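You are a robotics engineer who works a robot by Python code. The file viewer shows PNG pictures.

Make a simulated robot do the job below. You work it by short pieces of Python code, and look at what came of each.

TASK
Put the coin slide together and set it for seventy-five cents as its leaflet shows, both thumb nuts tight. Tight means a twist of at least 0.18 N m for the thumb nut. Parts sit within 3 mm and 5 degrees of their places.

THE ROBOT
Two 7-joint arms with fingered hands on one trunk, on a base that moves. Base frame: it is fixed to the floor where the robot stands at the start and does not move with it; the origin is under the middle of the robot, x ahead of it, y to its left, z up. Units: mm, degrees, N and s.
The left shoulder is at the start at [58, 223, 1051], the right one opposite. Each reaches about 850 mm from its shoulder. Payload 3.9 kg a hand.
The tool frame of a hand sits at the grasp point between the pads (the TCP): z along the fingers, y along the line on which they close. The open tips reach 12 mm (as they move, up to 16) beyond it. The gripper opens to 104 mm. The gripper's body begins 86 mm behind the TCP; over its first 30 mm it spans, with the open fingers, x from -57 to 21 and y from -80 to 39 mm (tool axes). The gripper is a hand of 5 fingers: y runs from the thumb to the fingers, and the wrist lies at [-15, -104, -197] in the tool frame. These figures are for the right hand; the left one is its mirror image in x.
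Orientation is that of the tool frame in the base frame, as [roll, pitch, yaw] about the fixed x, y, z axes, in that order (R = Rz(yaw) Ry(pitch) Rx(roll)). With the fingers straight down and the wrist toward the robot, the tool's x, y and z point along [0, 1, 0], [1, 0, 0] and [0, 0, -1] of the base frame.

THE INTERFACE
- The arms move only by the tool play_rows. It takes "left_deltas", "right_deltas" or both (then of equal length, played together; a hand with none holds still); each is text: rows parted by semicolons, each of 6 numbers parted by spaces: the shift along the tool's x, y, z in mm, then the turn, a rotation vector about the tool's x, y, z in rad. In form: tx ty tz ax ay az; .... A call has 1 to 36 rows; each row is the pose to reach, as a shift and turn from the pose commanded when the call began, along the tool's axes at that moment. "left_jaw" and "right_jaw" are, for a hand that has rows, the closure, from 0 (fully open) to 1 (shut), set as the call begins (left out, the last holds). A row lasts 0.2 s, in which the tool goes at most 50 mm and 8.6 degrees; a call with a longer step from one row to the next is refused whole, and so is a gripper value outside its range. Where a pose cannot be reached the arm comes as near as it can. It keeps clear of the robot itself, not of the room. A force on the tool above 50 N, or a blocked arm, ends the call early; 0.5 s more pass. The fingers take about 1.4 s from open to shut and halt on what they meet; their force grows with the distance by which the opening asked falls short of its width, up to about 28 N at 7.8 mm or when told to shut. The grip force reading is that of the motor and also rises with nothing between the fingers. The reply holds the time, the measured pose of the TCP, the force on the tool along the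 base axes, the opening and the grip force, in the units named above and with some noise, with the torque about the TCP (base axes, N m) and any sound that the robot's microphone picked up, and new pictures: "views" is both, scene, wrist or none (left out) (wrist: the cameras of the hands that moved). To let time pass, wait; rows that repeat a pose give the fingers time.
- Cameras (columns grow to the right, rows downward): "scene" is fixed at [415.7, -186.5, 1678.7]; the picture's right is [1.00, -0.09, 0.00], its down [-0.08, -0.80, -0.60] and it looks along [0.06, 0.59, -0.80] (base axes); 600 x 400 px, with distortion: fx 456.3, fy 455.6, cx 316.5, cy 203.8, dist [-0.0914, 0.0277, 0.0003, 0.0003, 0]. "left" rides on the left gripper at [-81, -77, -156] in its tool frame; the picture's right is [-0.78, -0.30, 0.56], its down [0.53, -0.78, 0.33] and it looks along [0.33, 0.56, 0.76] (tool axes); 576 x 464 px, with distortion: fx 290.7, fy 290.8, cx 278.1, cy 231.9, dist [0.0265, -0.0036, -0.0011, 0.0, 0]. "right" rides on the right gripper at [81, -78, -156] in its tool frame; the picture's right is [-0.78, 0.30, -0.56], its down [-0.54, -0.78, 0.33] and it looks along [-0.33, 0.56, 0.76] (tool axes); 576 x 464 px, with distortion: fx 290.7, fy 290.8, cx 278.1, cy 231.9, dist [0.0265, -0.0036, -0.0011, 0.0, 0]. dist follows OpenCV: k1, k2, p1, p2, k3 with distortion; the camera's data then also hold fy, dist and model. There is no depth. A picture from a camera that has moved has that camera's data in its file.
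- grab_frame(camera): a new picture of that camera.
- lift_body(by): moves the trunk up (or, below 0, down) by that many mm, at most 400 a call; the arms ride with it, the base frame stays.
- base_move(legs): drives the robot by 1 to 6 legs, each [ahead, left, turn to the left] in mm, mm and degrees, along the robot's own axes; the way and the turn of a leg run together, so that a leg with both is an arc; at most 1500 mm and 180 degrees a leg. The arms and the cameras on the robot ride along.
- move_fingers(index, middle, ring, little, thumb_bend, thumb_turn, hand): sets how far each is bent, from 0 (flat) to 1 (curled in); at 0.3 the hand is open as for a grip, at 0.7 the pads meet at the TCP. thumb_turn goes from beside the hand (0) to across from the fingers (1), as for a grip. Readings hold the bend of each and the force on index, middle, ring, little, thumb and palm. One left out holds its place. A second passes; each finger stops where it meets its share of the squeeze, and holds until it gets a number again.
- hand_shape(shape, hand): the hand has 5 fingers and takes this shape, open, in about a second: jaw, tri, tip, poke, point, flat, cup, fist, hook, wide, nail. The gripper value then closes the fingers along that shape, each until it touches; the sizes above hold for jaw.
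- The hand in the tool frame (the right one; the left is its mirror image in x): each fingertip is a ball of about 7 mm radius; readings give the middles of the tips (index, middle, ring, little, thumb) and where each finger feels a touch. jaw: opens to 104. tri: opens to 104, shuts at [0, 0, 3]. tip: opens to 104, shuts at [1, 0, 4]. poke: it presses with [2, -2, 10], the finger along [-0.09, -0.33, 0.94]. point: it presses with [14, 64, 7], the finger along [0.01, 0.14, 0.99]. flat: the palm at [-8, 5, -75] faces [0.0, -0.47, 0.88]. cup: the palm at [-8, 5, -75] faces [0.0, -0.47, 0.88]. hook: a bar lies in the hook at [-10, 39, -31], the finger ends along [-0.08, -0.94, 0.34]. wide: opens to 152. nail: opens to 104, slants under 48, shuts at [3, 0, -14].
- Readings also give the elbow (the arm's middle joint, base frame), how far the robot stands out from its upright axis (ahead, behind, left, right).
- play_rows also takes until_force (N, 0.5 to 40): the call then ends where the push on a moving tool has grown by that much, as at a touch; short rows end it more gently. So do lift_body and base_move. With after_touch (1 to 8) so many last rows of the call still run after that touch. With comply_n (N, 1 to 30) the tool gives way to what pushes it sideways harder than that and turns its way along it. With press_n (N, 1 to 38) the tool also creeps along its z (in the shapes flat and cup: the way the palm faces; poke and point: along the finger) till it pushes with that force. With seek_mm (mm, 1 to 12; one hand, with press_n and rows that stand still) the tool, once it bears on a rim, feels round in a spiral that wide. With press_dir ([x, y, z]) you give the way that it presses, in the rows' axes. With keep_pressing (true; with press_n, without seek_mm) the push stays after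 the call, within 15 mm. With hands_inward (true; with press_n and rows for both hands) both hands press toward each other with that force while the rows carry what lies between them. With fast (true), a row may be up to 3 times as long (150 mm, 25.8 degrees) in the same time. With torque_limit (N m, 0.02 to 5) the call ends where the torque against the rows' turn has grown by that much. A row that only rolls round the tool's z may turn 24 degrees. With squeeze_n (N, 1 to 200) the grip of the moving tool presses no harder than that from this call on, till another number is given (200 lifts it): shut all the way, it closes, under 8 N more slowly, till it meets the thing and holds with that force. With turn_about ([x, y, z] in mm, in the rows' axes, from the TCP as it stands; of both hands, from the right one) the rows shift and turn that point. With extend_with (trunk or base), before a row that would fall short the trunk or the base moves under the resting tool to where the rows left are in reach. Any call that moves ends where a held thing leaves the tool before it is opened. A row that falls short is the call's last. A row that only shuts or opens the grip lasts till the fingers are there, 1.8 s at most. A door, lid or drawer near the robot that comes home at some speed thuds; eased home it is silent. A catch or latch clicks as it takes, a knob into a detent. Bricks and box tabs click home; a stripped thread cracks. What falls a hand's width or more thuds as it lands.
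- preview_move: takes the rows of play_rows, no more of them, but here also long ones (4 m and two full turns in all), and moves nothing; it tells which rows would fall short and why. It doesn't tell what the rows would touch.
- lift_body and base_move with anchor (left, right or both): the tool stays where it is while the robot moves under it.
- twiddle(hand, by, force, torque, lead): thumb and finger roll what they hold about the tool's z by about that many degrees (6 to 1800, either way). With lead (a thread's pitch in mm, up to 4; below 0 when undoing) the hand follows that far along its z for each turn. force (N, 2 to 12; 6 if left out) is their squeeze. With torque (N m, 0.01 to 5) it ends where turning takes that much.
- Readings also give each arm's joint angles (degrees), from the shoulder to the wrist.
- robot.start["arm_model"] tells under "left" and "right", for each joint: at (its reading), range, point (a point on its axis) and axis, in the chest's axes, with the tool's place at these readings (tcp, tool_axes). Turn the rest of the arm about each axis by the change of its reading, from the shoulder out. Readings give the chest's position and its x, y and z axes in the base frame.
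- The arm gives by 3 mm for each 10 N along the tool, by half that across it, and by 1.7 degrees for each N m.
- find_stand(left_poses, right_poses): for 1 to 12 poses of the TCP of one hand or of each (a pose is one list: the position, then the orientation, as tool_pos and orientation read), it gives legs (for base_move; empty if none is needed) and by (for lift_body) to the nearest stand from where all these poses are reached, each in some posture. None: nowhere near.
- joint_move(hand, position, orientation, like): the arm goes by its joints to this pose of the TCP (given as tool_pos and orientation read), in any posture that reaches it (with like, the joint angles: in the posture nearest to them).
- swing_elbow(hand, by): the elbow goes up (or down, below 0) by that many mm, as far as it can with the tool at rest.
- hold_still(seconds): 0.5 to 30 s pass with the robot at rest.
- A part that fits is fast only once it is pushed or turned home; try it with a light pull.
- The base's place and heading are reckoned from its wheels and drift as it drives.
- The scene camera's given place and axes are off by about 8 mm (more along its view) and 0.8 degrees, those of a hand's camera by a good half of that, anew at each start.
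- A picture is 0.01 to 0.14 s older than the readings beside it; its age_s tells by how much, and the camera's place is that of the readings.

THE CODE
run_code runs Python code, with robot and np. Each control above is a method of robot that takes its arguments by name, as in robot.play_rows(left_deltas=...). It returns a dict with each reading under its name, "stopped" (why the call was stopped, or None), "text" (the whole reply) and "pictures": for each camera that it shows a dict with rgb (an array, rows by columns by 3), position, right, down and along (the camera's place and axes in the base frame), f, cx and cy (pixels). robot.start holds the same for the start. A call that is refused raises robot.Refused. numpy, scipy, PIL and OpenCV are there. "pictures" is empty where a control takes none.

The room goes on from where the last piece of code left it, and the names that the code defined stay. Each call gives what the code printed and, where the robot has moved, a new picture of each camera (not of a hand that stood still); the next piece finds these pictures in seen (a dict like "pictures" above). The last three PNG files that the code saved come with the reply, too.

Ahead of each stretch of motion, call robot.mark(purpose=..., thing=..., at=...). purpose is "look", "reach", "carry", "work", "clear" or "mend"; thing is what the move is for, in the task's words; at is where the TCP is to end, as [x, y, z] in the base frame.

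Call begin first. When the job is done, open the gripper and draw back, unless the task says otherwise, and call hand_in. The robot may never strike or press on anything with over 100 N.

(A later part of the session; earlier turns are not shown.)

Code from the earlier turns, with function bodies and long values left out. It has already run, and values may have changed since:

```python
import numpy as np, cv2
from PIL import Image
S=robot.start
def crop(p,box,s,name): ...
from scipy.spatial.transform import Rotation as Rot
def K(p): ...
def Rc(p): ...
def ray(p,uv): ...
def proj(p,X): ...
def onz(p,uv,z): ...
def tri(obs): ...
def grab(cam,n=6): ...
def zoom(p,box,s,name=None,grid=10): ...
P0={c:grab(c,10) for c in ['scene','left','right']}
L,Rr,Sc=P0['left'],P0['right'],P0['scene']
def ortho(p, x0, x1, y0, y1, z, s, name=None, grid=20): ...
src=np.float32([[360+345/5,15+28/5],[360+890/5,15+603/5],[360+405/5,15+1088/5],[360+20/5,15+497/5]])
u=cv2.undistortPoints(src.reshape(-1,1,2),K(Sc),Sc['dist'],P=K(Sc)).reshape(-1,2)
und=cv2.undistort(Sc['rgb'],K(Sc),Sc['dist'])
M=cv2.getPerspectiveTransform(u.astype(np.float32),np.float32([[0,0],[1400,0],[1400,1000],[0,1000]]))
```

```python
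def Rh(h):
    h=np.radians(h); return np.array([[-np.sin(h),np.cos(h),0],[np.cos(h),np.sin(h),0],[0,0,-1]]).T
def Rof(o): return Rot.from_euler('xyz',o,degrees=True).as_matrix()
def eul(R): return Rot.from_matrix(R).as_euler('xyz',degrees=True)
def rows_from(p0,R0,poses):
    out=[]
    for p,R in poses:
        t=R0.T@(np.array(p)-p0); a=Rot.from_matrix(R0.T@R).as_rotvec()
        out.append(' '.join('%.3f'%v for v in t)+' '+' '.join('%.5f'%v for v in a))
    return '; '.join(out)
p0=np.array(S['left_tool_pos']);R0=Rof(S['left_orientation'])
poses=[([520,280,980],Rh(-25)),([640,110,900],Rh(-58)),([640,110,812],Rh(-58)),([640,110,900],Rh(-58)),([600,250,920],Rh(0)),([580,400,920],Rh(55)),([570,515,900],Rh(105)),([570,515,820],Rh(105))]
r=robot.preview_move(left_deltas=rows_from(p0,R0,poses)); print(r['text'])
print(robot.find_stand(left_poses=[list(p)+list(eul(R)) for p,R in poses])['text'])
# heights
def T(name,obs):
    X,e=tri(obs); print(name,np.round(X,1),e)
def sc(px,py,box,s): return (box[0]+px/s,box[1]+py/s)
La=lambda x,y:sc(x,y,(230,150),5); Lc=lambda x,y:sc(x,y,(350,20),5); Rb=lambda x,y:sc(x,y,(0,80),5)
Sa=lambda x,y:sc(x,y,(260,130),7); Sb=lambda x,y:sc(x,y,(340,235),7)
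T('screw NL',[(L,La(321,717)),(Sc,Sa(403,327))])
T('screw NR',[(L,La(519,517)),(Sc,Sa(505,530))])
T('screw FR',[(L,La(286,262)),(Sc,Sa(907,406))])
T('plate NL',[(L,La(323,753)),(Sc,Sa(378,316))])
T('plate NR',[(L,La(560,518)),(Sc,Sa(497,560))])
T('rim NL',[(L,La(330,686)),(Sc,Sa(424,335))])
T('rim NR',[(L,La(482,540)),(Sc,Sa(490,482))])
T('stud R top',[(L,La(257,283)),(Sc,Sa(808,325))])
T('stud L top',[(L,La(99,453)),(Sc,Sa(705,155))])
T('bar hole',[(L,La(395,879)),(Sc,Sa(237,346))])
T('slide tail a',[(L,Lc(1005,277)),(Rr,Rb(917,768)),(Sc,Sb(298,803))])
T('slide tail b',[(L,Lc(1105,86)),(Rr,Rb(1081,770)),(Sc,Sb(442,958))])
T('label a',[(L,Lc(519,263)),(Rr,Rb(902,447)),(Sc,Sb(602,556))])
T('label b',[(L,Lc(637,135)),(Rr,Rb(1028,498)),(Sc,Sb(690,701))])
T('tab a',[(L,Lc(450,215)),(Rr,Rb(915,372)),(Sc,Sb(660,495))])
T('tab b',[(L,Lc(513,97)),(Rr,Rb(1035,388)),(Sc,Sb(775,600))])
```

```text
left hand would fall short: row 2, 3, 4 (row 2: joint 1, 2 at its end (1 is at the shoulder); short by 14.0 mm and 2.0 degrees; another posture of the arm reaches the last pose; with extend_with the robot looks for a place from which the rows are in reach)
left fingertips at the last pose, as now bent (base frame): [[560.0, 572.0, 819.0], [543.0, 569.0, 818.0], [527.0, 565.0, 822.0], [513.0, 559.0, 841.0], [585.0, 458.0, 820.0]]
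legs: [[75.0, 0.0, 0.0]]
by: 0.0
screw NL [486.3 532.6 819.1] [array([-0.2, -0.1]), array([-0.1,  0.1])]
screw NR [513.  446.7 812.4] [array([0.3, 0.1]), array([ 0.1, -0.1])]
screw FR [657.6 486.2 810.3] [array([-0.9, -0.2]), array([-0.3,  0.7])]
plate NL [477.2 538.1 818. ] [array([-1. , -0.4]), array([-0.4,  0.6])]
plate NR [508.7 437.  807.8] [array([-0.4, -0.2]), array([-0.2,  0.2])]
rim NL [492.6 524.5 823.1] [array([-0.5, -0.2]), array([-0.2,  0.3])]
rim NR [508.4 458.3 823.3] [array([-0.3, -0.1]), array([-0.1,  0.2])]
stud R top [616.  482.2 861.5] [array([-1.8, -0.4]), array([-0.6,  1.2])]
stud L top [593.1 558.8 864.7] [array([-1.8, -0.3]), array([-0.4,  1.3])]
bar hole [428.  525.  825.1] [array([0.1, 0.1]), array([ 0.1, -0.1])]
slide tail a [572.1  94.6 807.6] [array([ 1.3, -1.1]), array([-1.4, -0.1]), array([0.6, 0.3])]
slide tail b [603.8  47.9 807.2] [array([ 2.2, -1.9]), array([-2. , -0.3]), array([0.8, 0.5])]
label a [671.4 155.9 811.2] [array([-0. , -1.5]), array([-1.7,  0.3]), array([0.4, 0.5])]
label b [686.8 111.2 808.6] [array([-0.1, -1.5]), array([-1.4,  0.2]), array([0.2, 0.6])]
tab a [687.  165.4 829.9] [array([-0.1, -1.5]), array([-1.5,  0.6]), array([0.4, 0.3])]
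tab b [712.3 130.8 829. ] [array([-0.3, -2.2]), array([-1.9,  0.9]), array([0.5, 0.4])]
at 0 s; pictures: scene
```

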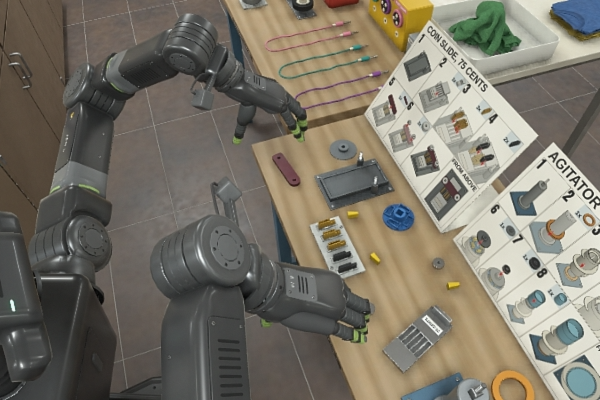

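```python
from scipy.optimize import least_squares
AM=S['arm_model']
def fk(hand,q,cp,ca,full=False):
    m=AM[hand]; T=np.eye(4); pts=[]
    for i in range(7):
        a=np.array(m['axis'][i]);a/=np.linalg.norm(a); pt=np.array(m['point'][i])
        pts.append(T[:3,:3]@pt+T[:3,3])
        Ri=Rot.from_rotvec(a*np.radians(q[i]-m['at'][i])).as_matrix()
        Ti=np.eye(4);Ti[:3,:3]=Ri;Ti[:3,3]=pt-Ri@pt; T=T@Ti
    p=T[:3,:3]@np.array(m['tcp'])+T[:3,3]; R=T[:3,:3]@np.array(m['tool_axes']).T
    C=np.array(ca).T
    if full: return C@p+cp,C@R,[C@x+cp for x in pts]
    return C@p+cp,C@R
cp0=np.array(S['chest position']);ca0=np.array(S['chest axes'])
print(fk('left',S['left_joint angles'],cp0,ca0,True))
def ik(hand,p,R,q0,cp,ca,w=0.02):
    rg=np.array(AM[hand]['range'])
    def f(q):
        pp,RR=fk(hand,q,cp,ca)
        return np.r_[pp-p,300*Rot.from_matrix(RR@R.T).as_rotvec(),w*(q-q0)]
    s=least_squares(f,np.clip(q0,rg[:,0]+3.1,rg[:,1]-3.1),bounds=(rg[:,0]+3,rg[:,1]-3))
    return s.x,np.linalg.norm(s.fun[:6])
for sh in [(0,0,0),(80,0,0),(100,50,0),(100,0,-60)]:
    q=np.array(S['left_joint angles']);print(sh)
    for p,R in poses+[([570,515,900],Rh(60)),([500,390,820],Rh(15)),([580,520,830],Rh(15)),([415,580,810],Rh(22)),([600,570,860],Rh(15)),([726,270,810],Rh(0))]:
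        q,e=ik('left',np.array(p,float),R,q,cp0+sh,ca0); print(p,np.round(q),round(e,1),np.round(fk('left',q,cp0+sh,ca0,True)[2][3]))
```

```text
(array([ 388.50938025,  424.0295734 , 1067.53747421]), array([[ 3.40183263e-04,  9.99971899e-01,  1.60986686e-03],
       [ 1.00000584e+00, -3.75057899e-04,  1.47112473e-03],
       [ 1.35041137e-03,  1.60939668e-03, -9.99978186e-01]]), [array([  57.98543,  153.88612, 1050.244  ]), array([  58.01890151,  223.38654   , 1050.28828636]), array([  52.31256597,  320.81483223, 1061.15740236]), array([  54.60479324,  547.90657435, 1099.06210757]), array([ 131.48183021,  525.20684968, 1156.81628722]), array([ 283.70734138,  438.79020705, 1264.66499065]), array([ 316.8726273 ,  438.80615406, 1220.74474174])])
(0, 0, 0)
[520, 280, 980] [-20. 125.  34. 106. 112. -45.  11.] 0.0 [ 169.  485. 1214.]
[640, 110, 900] [-63. 144.  69.  79. 121. -46. -25.] 28.6 [ 323.  401. 1126.]
[640, 110, 812] [-63. 144.  56.  84. 127. -31. -30.] 45.9 [ 324.  403. 1122.]
[640, 110, 900] [-63. 144.  69.  79. 121. -46. -25.] 28.6 [ 323.  401. 1126.]
[600, 250, 920] [-52. 131.  63.  98.  78. -58.  54.] 0.0 [ 264.  458. 1151.]
[580, 400, 920] [-48. 128.  56.  92.  72. -82.  94.] 0.0 [ 246.  471. 1155.]
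[570, 515, 900] [-57. 134.  54.  63.  80. -98. 116.] 0.0 [ 284.  446. 1135.]
[570, 515, 820] [-63. 136.  48.  63.  83. -88. 121.] 0.0 [ 296.  441. 1111.]
[570, 515, 900] [-46. 120.  48.  84.  70. -75.  85.] 0.0 [ 212.  499. 1138.]
[500, 390, 820] [-47. 105.  45. 115.  58. -56.  67.] 0.0 [ 148.  536. 1093.]
[580, 520, 830] [-55. 111.  50.  81.  82. -43.  32.] 0.0 [ 180.  525. 1095.]
[415, 580, 810] [-55.  77.  62. 104.  66. -55.  30.] 0.0 [  10.  546. 1017.]
[600, 570, 860] [-63. 112.  64.  66.  91. -48.  15.] 0.0 [ 196.  519. 1084.]
[726, 270, 810] [-63. 144.  50.  71.  88. -34.  43.] 33.2 [ 323.  404. 1120.]
(80, 0, 0)
[520, 280, 980] [ -3. 115.  25. 122. 105. -51.  19.] 0.0 [ 187.  517. 1189.]
[640, 110, 900] [-51. 143.  55.  93. 125. -38. -19.] 0.0 [ 382.  405. 1174.]
[640, 110, 812] [-61. 144.  54.  93. 117. -29. -17.] 0.0 [ 401.  403. 1130.]
[640, 110, 900] [-53. 143.  58.  93. 122. -39. -17.] 0.0 [ 383.  409. 1166.]
[600, 250, 920] [-41. 124.  54. 116.  75. -59.  64.] 0.0 [ 295.  488. 1165.]
[580, 400, 920] [-36. 118.  48. 111.  70. -87. 100.] 0.0 [ 269.  505. 1157.]
[570, 515, 900] [ -44.  122.   45.   87.   79. -100.  125.] 0.0 [ 296.  493. 1150.]
[570, 515, 820] [-53. 122.  43.  87.  77. -92. 131.] 0.0 [ 311.  492. 1124.]
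[570, 515, 900] [-36. 105.  46. 103.  63. -84.  87.] 0.0 [ 220.  535. 1111.]
[500, 390, 820] [-40.  88.  43. 130.  53. -66.  62.] 0.0 [ 148.  551. 1039.]
[580, 520, 830] [-41.  94.  44.  99.  71. -51.  35.] 0.0 [ 177.  549. 1064.]
[415, 580, 810] [-50.  60.  66. 114.  65. -63.  20.] 0.0 [ 14. 516. 969.]
[600, 570, 860] [-57.  97.  65.  86.  80. -53.  21.] 0.0 [ 192.  547. 1065.]
[726, 270, 810] [-63. 137.  55.  86.  73. -41.  55.] 0.0 [ 381.  435. 1114.]
(100, 50, 0)
[520, 280, 980] [ -5. 121.  29. 129. 102. -47.  32.] 0.0 [ 218.  549. 1217.]
[640, 110, 900] [-62. 144.  72.  97. 105. -45.  -0.] 0.0 [ 421.  451. 1134.]
[640, 110, 812] [-63. 144.  59. 101.  99. -30.   2.] 16.6 [ 424.  452. 1123.]
[640, 110, 900] [-62. 144.  72.  97. 105. -45.  -0.] 0.0 [ 421.  451. 1134.]
[600, 250, 920] [-53. 126.  71. 121.  70. -70.  72.] 0.0 [ 346.  527. 1140.]
[580, 400, 920] [-50. 119.  66. 118.  69. -98. 107.] 0.0 [ 310.  552. 1131.]
[570, 515, 900] [ -54.  119.   63.   97.   76. -112.  133.] 0.0 [ 316.  553. 1119.]
[570, 515, 820] [ -63.  119.   60.   97.   72. -103.  138.] 0.0 [ 326.  552. 1094.]
[570, 515, 900] [-50. 104.  64. 112.  61. -93.  93.] 0.0 [ 245.  587. 1091.]
[500, 390, 820] [-57.  93.  58. 139.  49. -71.  75.] 0.0 [ 193.  600. 1054.]
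[580, 520, 830] [-55.  92.  59. 110.  64. -57.  45.] 0.0 [ 188.  600. 1053.]
[415, 580, 810] [-62.  58.  71. 126.  62. -61.  31.] 0.0 [ 10. 561. 994.]
[600, 570, 860] [-62.  93.  72.  99.  72. -58.  32.] 0.0 [ 195.  599. 1056.]
[726, 270, 810] [-63. 140.  56.  92.  67. -46.  66.] 0.0 [ 410.  472. 1118.]
(100, 0, -60)
[520, 280, 980] [  5. 116.  28. 120. 114. -59.  16.] 0.0 [ 188.  514. 1140.]
[640, 110, 900] [-42. 143.  54.  96. 130. -42. -18.] 0.0 [ 378.  409. 1149.]
[640, 110, 812] [-49. 143.  49.  99. 124. -31. -17.] 0.0 [ 398.  406. 1120.]
[640, 110, 900] [-42. 143.  54.  96. 130. -42. -18.] 0.0 [ 378.  409. 1149.]
[600, 250, 920] [-19. 130.  38. 117.  89. -54.  60.] 0.0 [ 278.  468. 1174.]
[580, 400, 920] [-11. 130.  24. 112.  86. -77.  98.] 0.0 [ 252.  470. 1185.]
[570, 515, 900] [-22. 134.  18.  89.  96. -91. 122.] 0.0 [ 294.  457. 1177.]
[570, 515, 820] [-30. 132.  17.  93.  92. -84. 130.] 0.0 [ 315.  464. 1149.]
[570, 515, 900] [ -3. 120.   9. 104.  80. -73.  87.] 0.0 [ 215.  504. 1150.]
[500, 390, 820] [-10.  79.  31. 134.  61. -83.  52.] 0.0 [157. 547. 937.]
[580, 520, 830] [-12.  90.  29. 102.  73. -64.  30.] 0.0 [177. 551. 991.]
[415, 580, 810] [-27.  55.  68. 117.  65. -87.  12.] 0.0 [ 60. 502. 848.]
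[600, 570, 860] [-41.  94.  60.  89.  81. -64.  19.] 0.0 [ 196.  549. 1008.]
[726, 270, 810] [-61. 131.  64.  92.  74. -52.  51.] 0.0 [ 378.  457. 1060.]
at 0 s; pictures: none, as the robot has not moved
```

```python
for z in (0,150,300): print(z,np.round(onz(Rr,[(60,408),(5,420),(125,450)],z)))
print(np.round(onz(Rr,[(195,328),(215,320),(280,315)],30)))
print(np.round(onz(L,[(398,372),(335,390),(360,358)],30)))
print(np.round(onz(Rr,[(0,252),(150,285),(305,317)],803)))
zoom(Sc,(0,0,600,400),2,'a.png',grid=50)
zoom(Rr,(0,0,576,464),2,'b.png',grid=50)
```

```text
0 [[ 240.   56.    0.]
 [ 179.  164.    0.]
 [ 188. -188.    0.]]
150 [[ 253.   66.  150.]
 [ 200.  160.  150.]
 [ 208. -149.  150.]]
300 [[ 267.   75.  300.]
 [ 221.  157.  300.]
 [ 228. -111.  300.]]
[[ 613. -214.   30.]
 [ 677. -279.   30.]
 [ 840. -579.   30.]]
[[376. 626.  30.]
 [399. 880.  30.]
 [465. 734.  30.]]
[[ 434.  258.  803.]
 [ 477.   94.  803.]
 [ 558. -186.  803.]]
at 0 s; pictures: a.png, b.png
```

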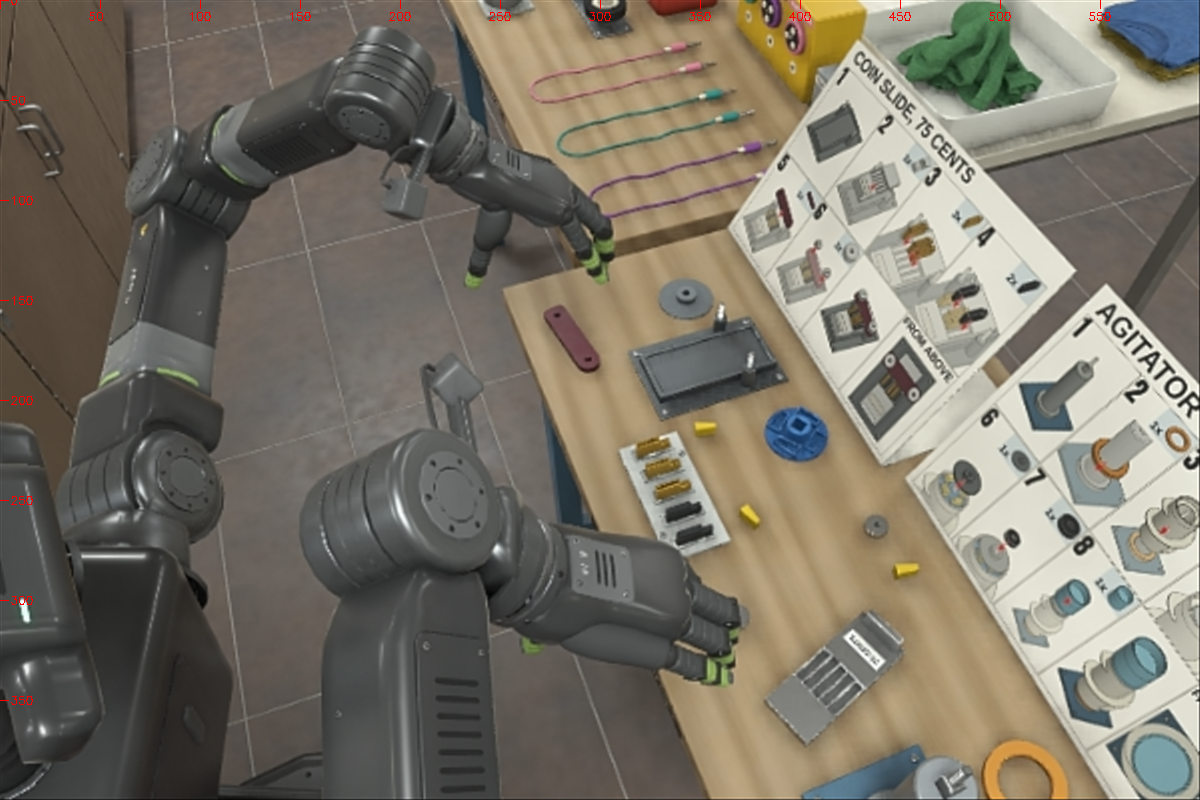

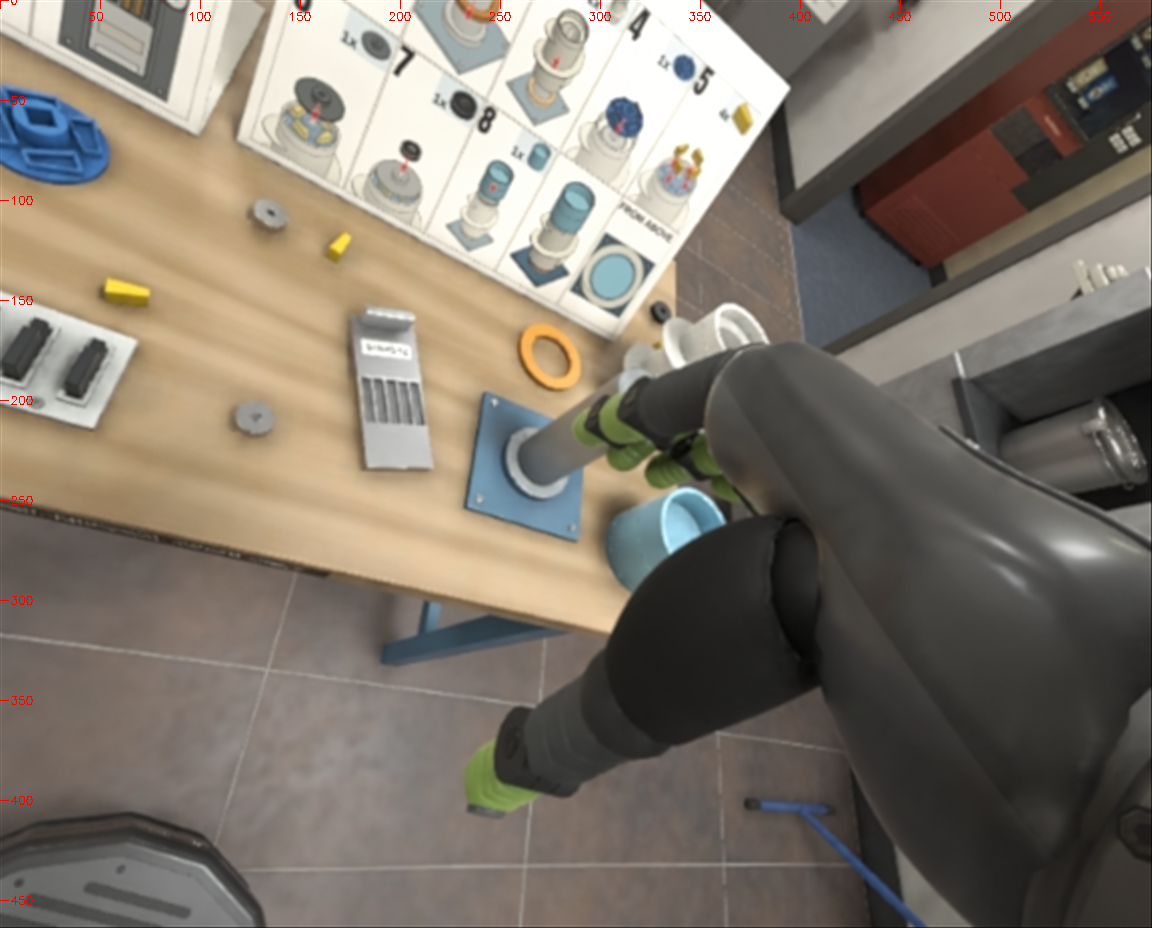

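```python
robot.mark(purpose="reach",thing="coin slide",at=[500,425,1066])
r=robot.base_move(legs=[[110,0,0]])
print(r['text'])
ST=r
```

```text
time_s: 1.7
left_tool_pos: [498.2, 426.2, 1064.4]
left_orientation: [-179.9, 0.1, 90.1]
left_wrist_force: [1.0, -0.6, -0.5]
left_ft_torque: [0.02, 0.04, 0.01]
left_gripper_width: 103.8
left_gripper_force: 0.1
left_shape: jaw
left_bend: [0.3, 0.3, 0.3, 0.3, 0.3, 0.97]
left_finger forces: [0.1, 0.0, 0.0, 0.1, 0.0, 0.1]
left_fingertips: [[-6.6, 57.1, 2.6], [12.0, 59.3, 4.1], [28.5, 59.4, 0.0], [43.2, 57.0, -19.0], [-0.2, -59.1, 1.7]]
left_joint angles: [37.1, 97.3, 10.8, 113.6, 97.1, -88.3, 24.8]
left_elbow: [159.7, 551.2, 1096.3]
right_tool_pos: [541.7, 53.5, 1104.3]
right_orientation: [-179.7, 0.1, 90.1]
right_wrist_force: [-0.3, 0.5, -0.8]
right_ft_torque: [0.06, 0.0, 0.01]
right_gripper_width: 103.7
right_gripper_force: 0.1
right_shape: jaw
right_bend: [0.3, 0.3, 0.3, 0.3, 0.3, 0.97]
right_finger forces: [0.1, 0.0, 0.1, 0.0, 0.1, 0.0]
right_fingertips: [[6.3, 57.6, 3.1], [-11.1, 59.3, 4.1], [-28.2, 58.6, 0.3], [-43.9, 56.6, -19.3], [0.1, -59.0, 2.1]]
right_joint angles: [134.1, 10.0, -80.2, 95.9, -91.4, 99.5, -94.4]
right_elbow: [431.8, -259.7, 1239.0]
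trunk travel left (down, up): [-175.0, 216.0]
robot x, y, heading: [109.2, 1.2, 0.2]
stands out: [511.0, 424.0, 618.0, 315.0]
chest position: [128.4, 2.0, 1056.8]
chest axes: [[0.9857, 0.0006, -0.1686], [-0.0009, 1.0, -0.0022], [0.1686, 0.0023, 0.9857]]
at 2 s; pictures: scene, right, left
```

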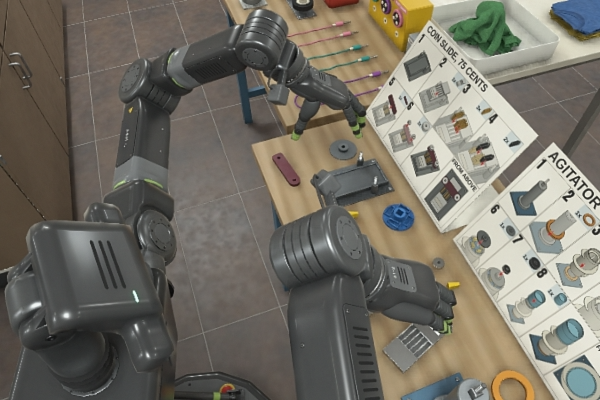

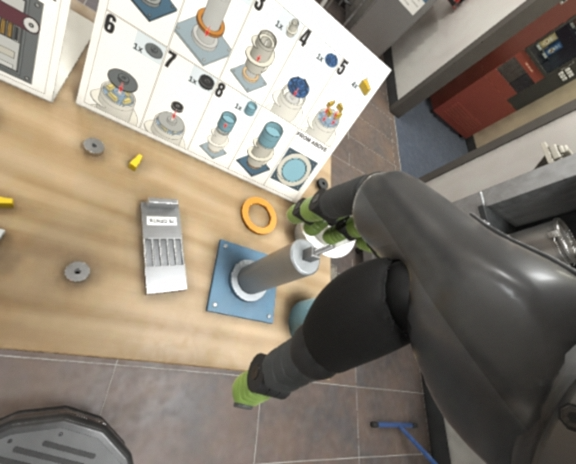

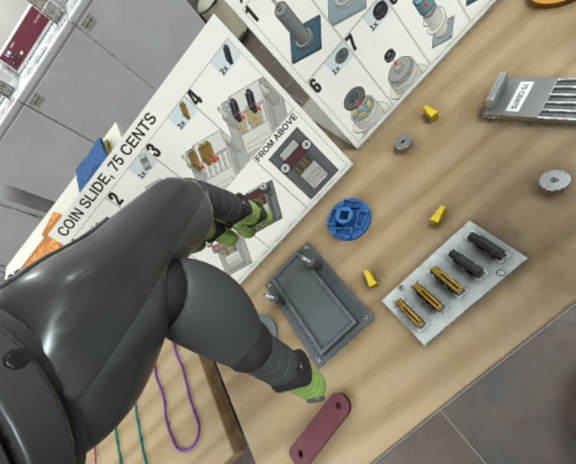

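```python
from scipy.spatial.transform import Slerp
from scipy.interpolate import PchipInterpolator
PICS={'S0':P0['scene'],'L0':P0['left'],'R0':P0['right']}
PICS['L1']=grab('left',10);PICS['R1']=grab('right',10)
def pose(hand='left',st=None):
    st=st or ST
    return np.array(st[hand+'_tool_pos'],float),Rof(st[hand+'_orientation'])
def path(p0,R0,wps,vmax=40,amax=7.0,n=None,nmin=2):
    # smooth path through waypoints [(p,R)], eased at both ends
    P=[np.array(p0,float)]+[np.array(w[0],float) for w in wps]; Rs=[R0]+[w[1] for w in wps]
    seg=[max(np.linalg.norm(P[i+1]-P[i])/vmax,np.degrees(Rot.from_matrix(Rs[i].T@Rs[i+1]).magnitude())/amax,1e-3) for i in range(len(wps))]
    s=np.r_[0,np.cumsum(seg)]
    f=PchipInterpolator(s,np.array(P)) if len(wps)>1 else (lambda t:P[0]+np.outer(t/s[-1],P[1]-P[0]))
    sl=Slerp(s,Rot.from_matrix(Rs))
    N=n or max(nmin,int(np.ceil(s[-1]*1.15))+1)
    while True:
        w=np.minimum(1,np.minimum(np.arange(1,N+1),np.arange(N,0,-1))/min(3.,(N+1)/2.))
        t=np.clip(np.cumsum(w)/w.sum()*s[-1],0,s[-1])
        pp=np.array(f(t));RR=sl(t).as_matrix()
        d=np.linalg.norm(np.diff(np.vstack([P[0],pp]),axis=0),axis=1).max()
        a=max(np.degrees(Rot.from_matrix(x.T@y).magnitude()) for x,y in zip([R0]+list(RR[:-1]),RR))
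        if n or (d<min(48,vmax*1.15) and a<8.3): break
        N+=1
    return list(zip(pp,RR))
KEYS=['time_s','left_tool_pos','left_orientation','left_wrist_force','left_ft_torque','left_gripper_width','left_gripper_force','left_finger forces','left_fingertips','left_joint angles']
def show(r):
    print('stopped:',r['stopped'])
    for l in r['text'].split('\n'):
        if l.startswith('right_') or l.split(':')[0] in ('trunk travel left (down, up)','robot x, y, heading','stands out','chest position','chest axes','left_elbow'): continue
        print('  ',l)
def play(poses,preview=False,quiet=False,**kw):
    global ST
    p0,R0=pose()
    rows=rows_from(p0,R0,poses)
    if preview: print(robot.preview_move(left_deltas=rows)['text']); return
    r=robot.play_rows(left_deltas=rows,**kw); ST=r
    if not quiet: show(r)
    return r
def go(wps,vmax=40,amax=7.0,n=None,hold=0,**kw):
    p0,R0=pose(); ps=path(p0,R0,wps,vmax,amax,n)
    return play(ps+[ps[-1]]*hold,**kw)
pl,Rl=pose('left');pr,Rr_=pose('right')
lp=path(pl,Rl,[([560,330,960],Rh(-20))],n=10)
rp=path(pr,Rr_,[([400,-280,1010],Rh(0))],n=10)
print(max(np.linalg.norm(np.diff([pr]+[a for a,b in rp],axis=0),axis=1)))
lp=path(pl,Rl,[([560,330,960],Rh(-20))],n=12)
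rp=path(pr,Rr_,[([400,-280,1010],Rh(0))],n=12)
print(robot.preview_move(left_deltas=rows_from(pl,Rl,lp),right_deltas=rows_from(pr,Rr_,rp))['text'])
zoom(PICS['L1'],(255,190,540,464),4.5,'a.png')
zoom(PICS['L1'],(150,30,360,230),6,'b.png')
zoom(PICS['R1'],(50,120,330,330),4.5,'c.png')
```

```text
46.80304978043636
right hand would fall short: row 10, 11, 12 (row 10: joint 4 at its end (1 is at the shoulder); short by 31.0 mm and 0.0 degrees; the last pose is in reach with the trunk moved by -50.0 mm; with extend_with the robot looks for a place from which the rows are in reach)
left fingertips at the last pose, as now bent (base frame): [[610.0, 304.0, 959.0], [617.0, 319.0, 958.0], [623.0, 335.0, 962.0], [626.0, 350.0, 981.0], [502.0, 349.0, 960.0]]
right fingertips at the last pose, as now bent (base frame): [[457.0, -275.0, 1008.0], [458.0, -292.0, 1007.0], [458.0, -309.0, 1011.0], [456.0, -324.0, 1030.0], [340.0, -281.0, 1009.0]]
at 2 s; pictures: scene, a.png, b.png, c.png
```

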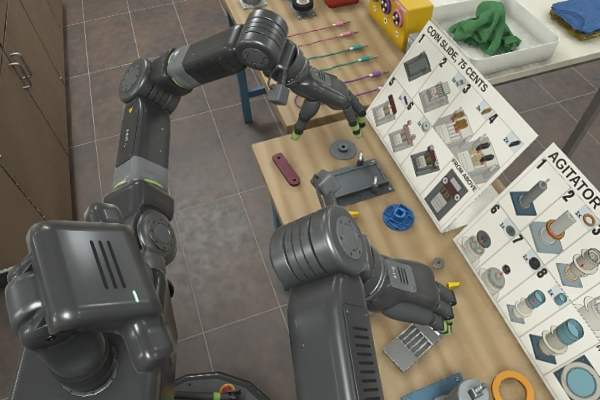

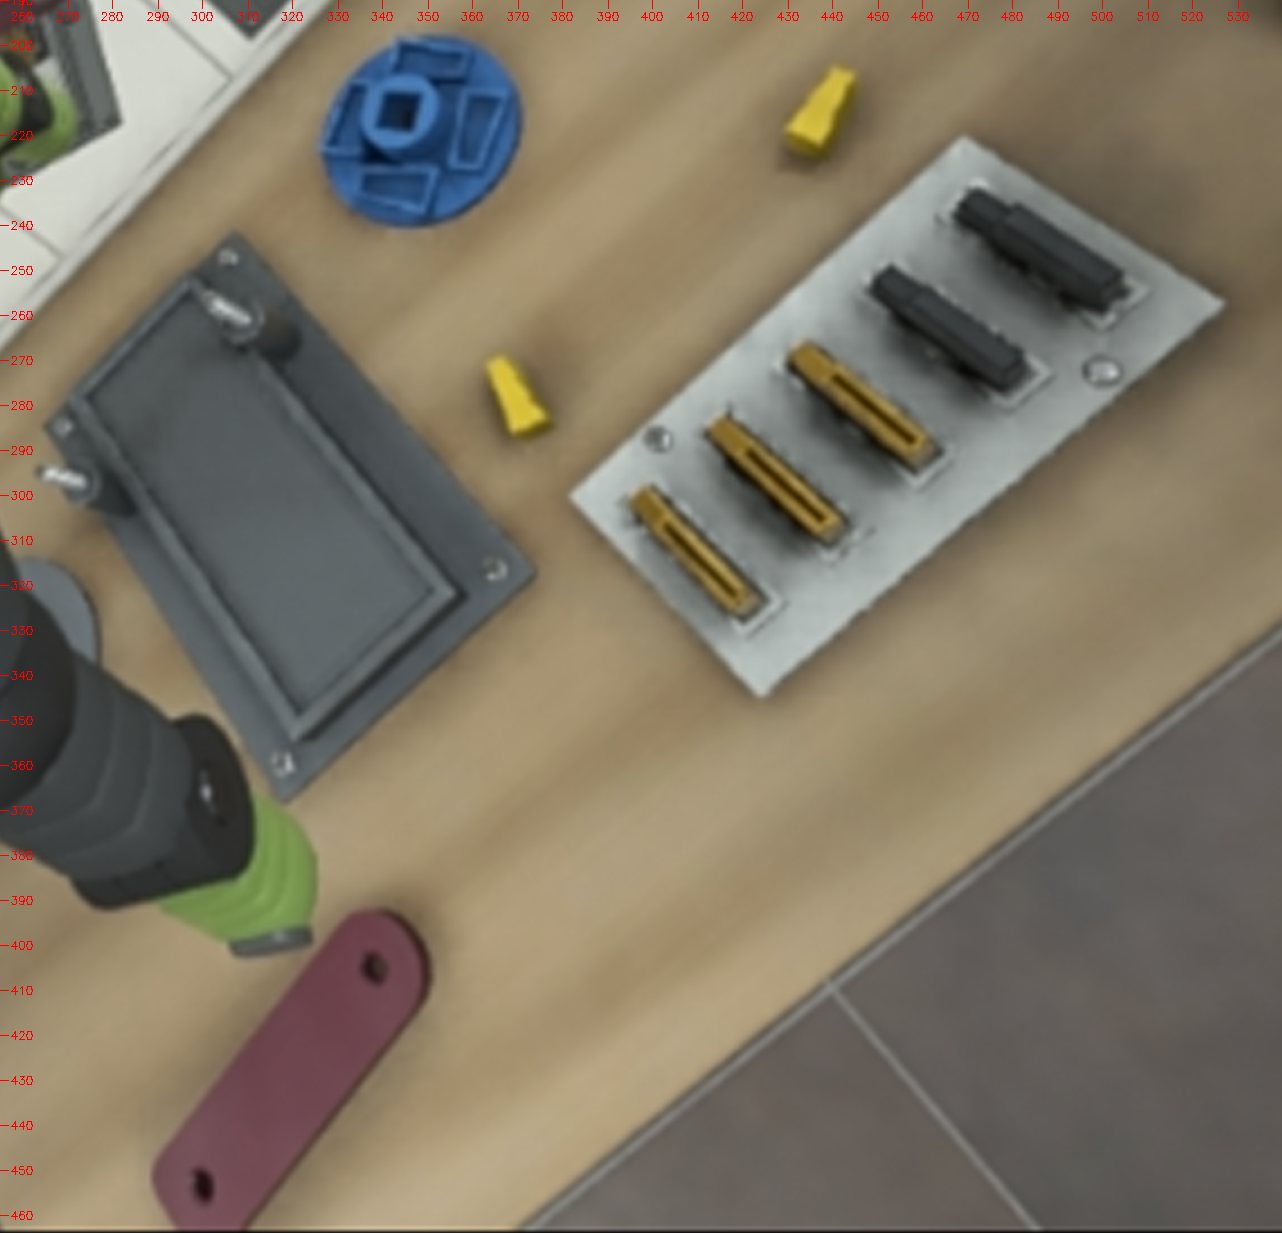

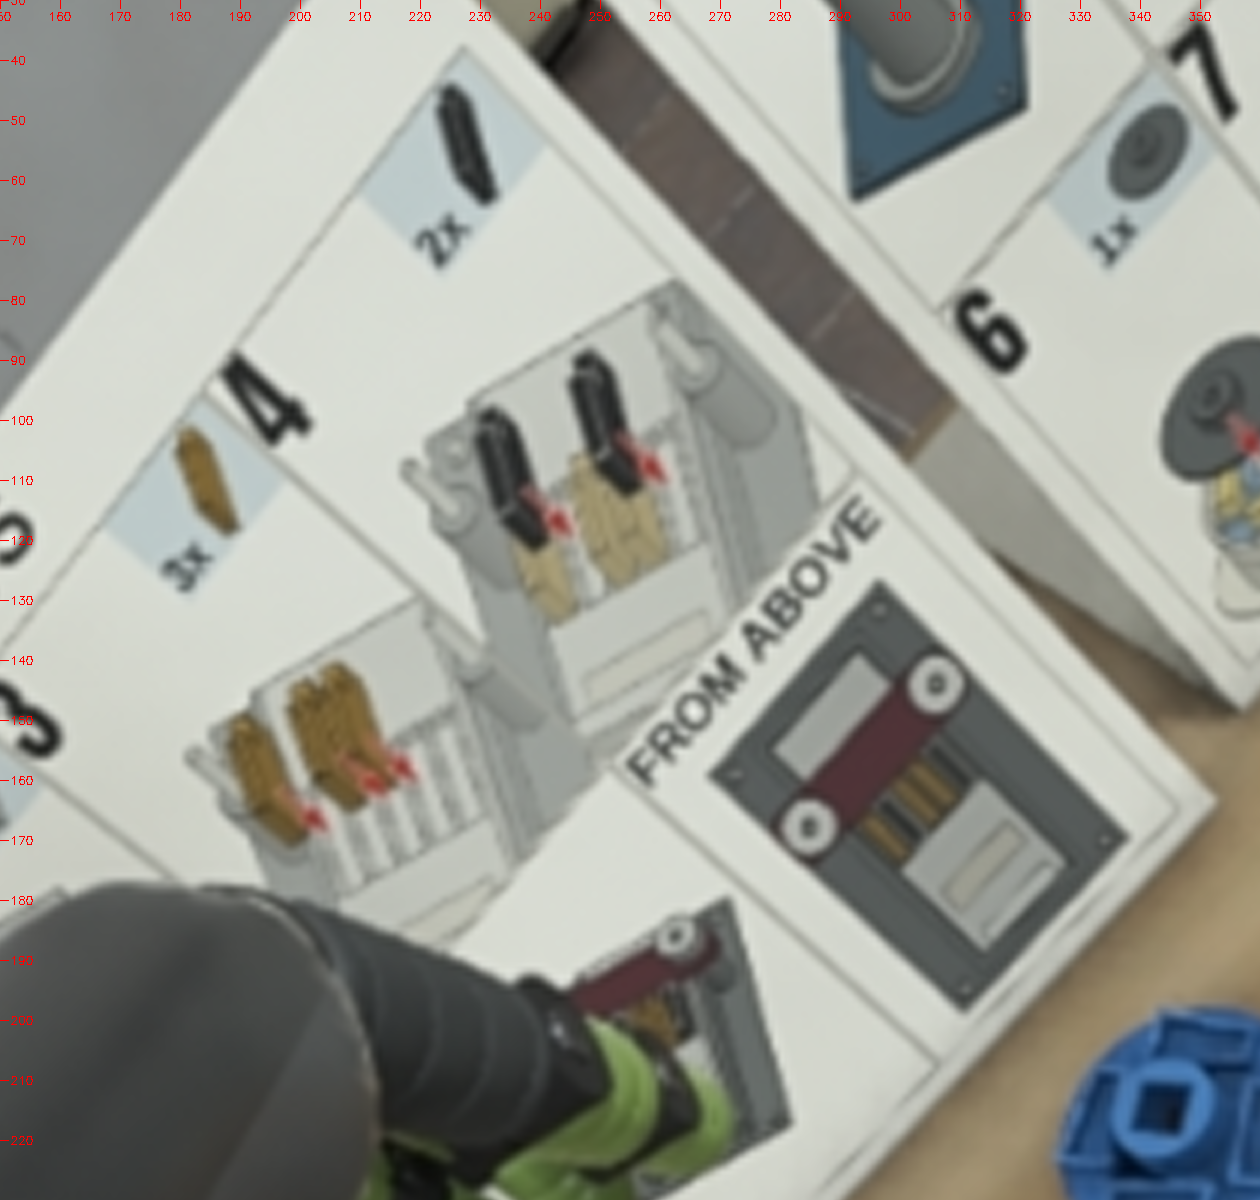

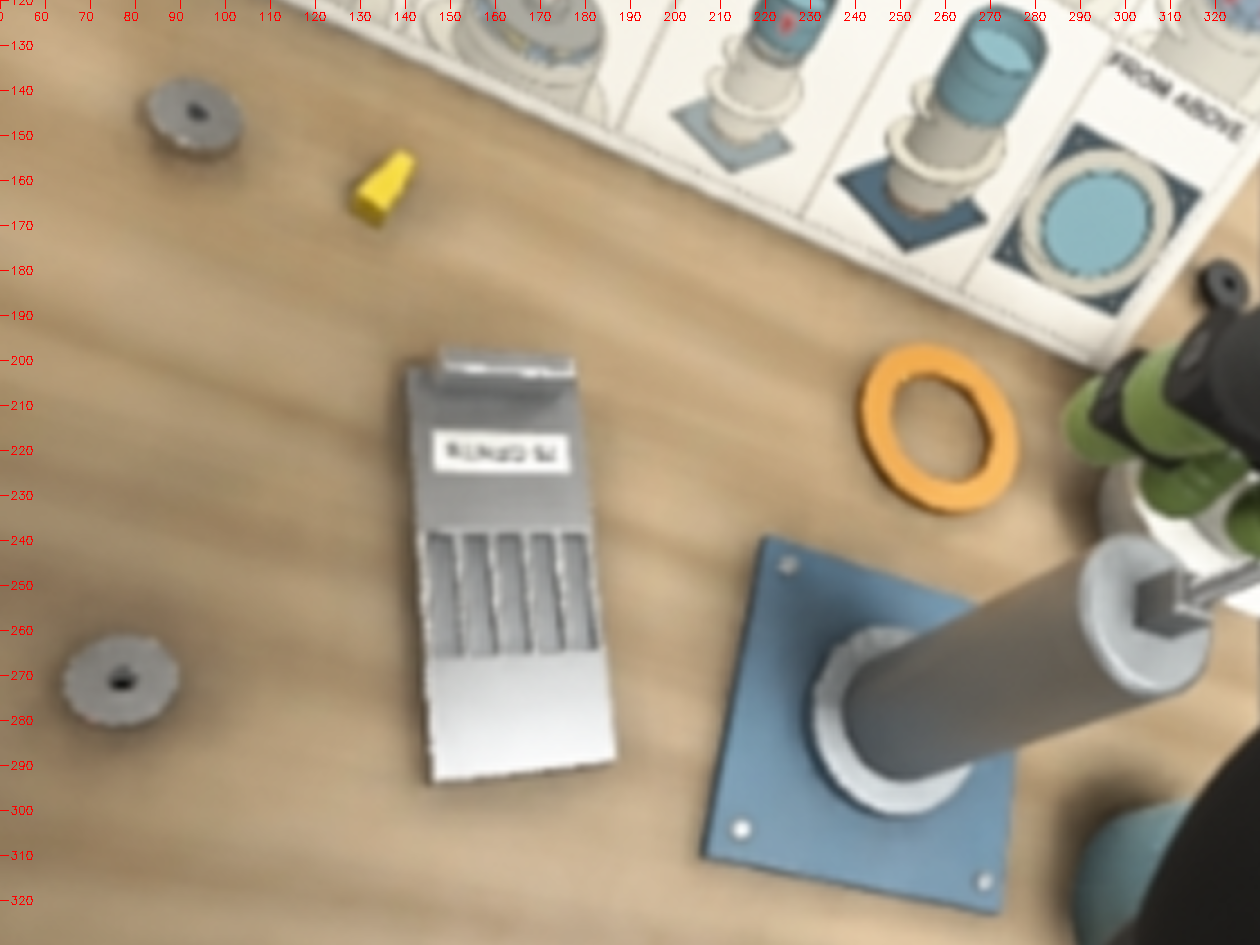

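```python
print(tri([(PICS['R0'],(268,230)),(PICS['R1'],(249,280))]))
print(tri([(PICS['R0'],(322,186)),(PICS['R1'],(304,257))]))
lp=path(pl,Rl,[([590,250,925],Rh(-32))],n=12)
rp=path(pr,Rr_,[([465,-290,1075],Rh(0))],n=12)
t=robot.preview_move(left_deltas=rows_from(pl,Rl,lp),right_deltas=rows_from(pr,Rr_,rp))['text'];print(t)
if 'fall short' not in t or 'no row' in t:
    robot.mark(purpose="reach",thing="coin slide",at=[590,250,925])
    r=robot.play_rows(left_deltas=rows_from(pl,Rl,lp),right_deltas=rows_from(pr,Rr_,rp));ST=r;show(r)
    PICS['L2']=grab('left',8);PICS['S2']=grab('scene',8)
    zoom(PICS['L2'],(0,0,576,464),2,'a.png',grid=50)
```

```text
(array([659.83208475, -34.52223562, 830.02424286]), [array([0.1, 0. ]), array([-0.1, -0. ])])
(array([ 626.09667358,   -4.16179786, 1027.14020734]), [array([0.8, 0.2]), array([-0.9, -0.2])])
every row is in reach
left fingertips at the last pose, as now bent (base frame): [[633.0, 213.0, 924.0], [643.0, 227.0, 923.0], [653.0, 241.0, 927.0], [658.0, 255.0, 946.0], [537.0, 280.0, 925.0]]
right fingertips at the last pose, as now bent (base frame): [[522.0, -285.0, 1073.0], [523.0, -302.0, 1072.0], [523.0, -319.0, 1076.0], [521.0, -334.0, 1095.0], [405.0, -291.0, 1074.0]]
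stopped: None
   time_s: 5.1
   left_tool_pos: [589.4, 248.7, 929.4]
   left_orientation: [-180.0, -0.2, 58.0]
   left_wrist_force: [-0.2, -0.3, -0.1]
   left_ft_torque: [-0.03, -0.02, 0.0]
   left_gripper_width: 103.8
   left_gripper_force: 0.0
   left_shape: jaw
   left_bend: [0.3, 0.3, 0.3, 0.3, 0.3, 0.97]
   left_finger forces: [0.0, 0.0, 0.1, 0.0, 0.1, 0.0]
   left_fingertips: [[-6.6, 57.1, 2.6], [12.0, 59.3, 4.1], [28.5, 59.4, 0.0], [43.2, 57.0, -19.0], [-0.2, -59.1, 1.7]]
   left_joint angles: [-19.7, 123.6, 28.9, 117.3, 105.6, -36.7, 13.5]
   left joints allow a turn about the tool's z of: [150.0, -130.0]
   right joints allow a turn about the tool's z of: [140.0, -40.0]
at 5 s; pictures: scene, right, left, a.png
```

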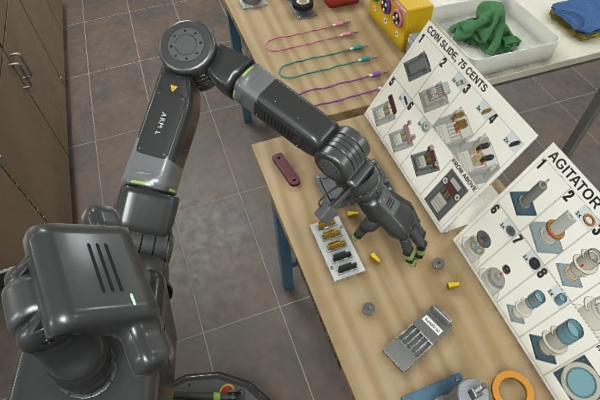

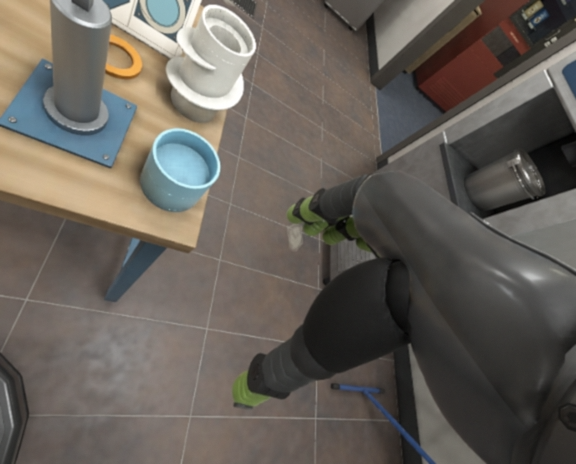

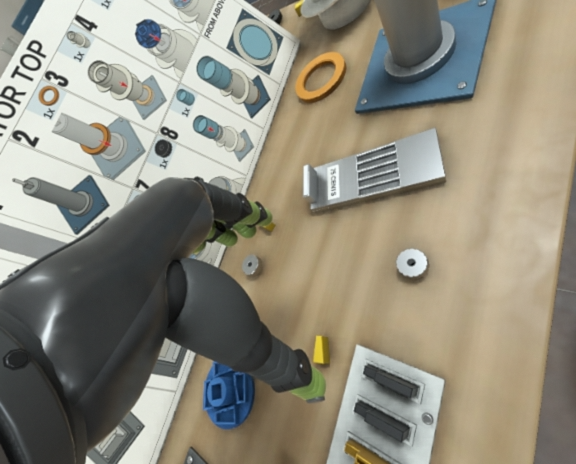

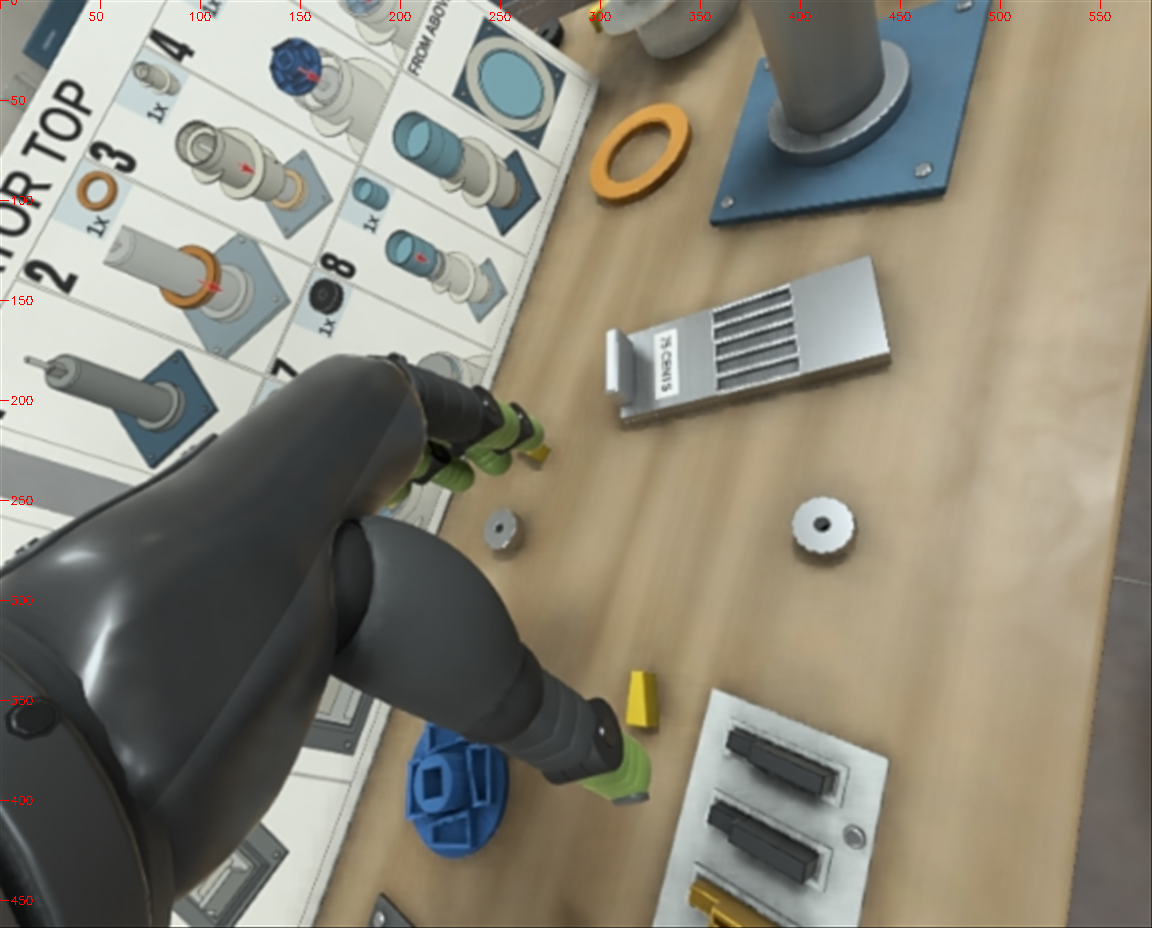

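```python
zoom(PICS['L2'],(290,70,490,290),5.5,'a.png')
zoom(PICS['L2'],(300,325,460,464),7,'b.png')
zoom(PICS['L1'],(380,55,576,210),6,'c.png')
```

```text
at 5 s; pictures: a.png, b.png, c.png
```

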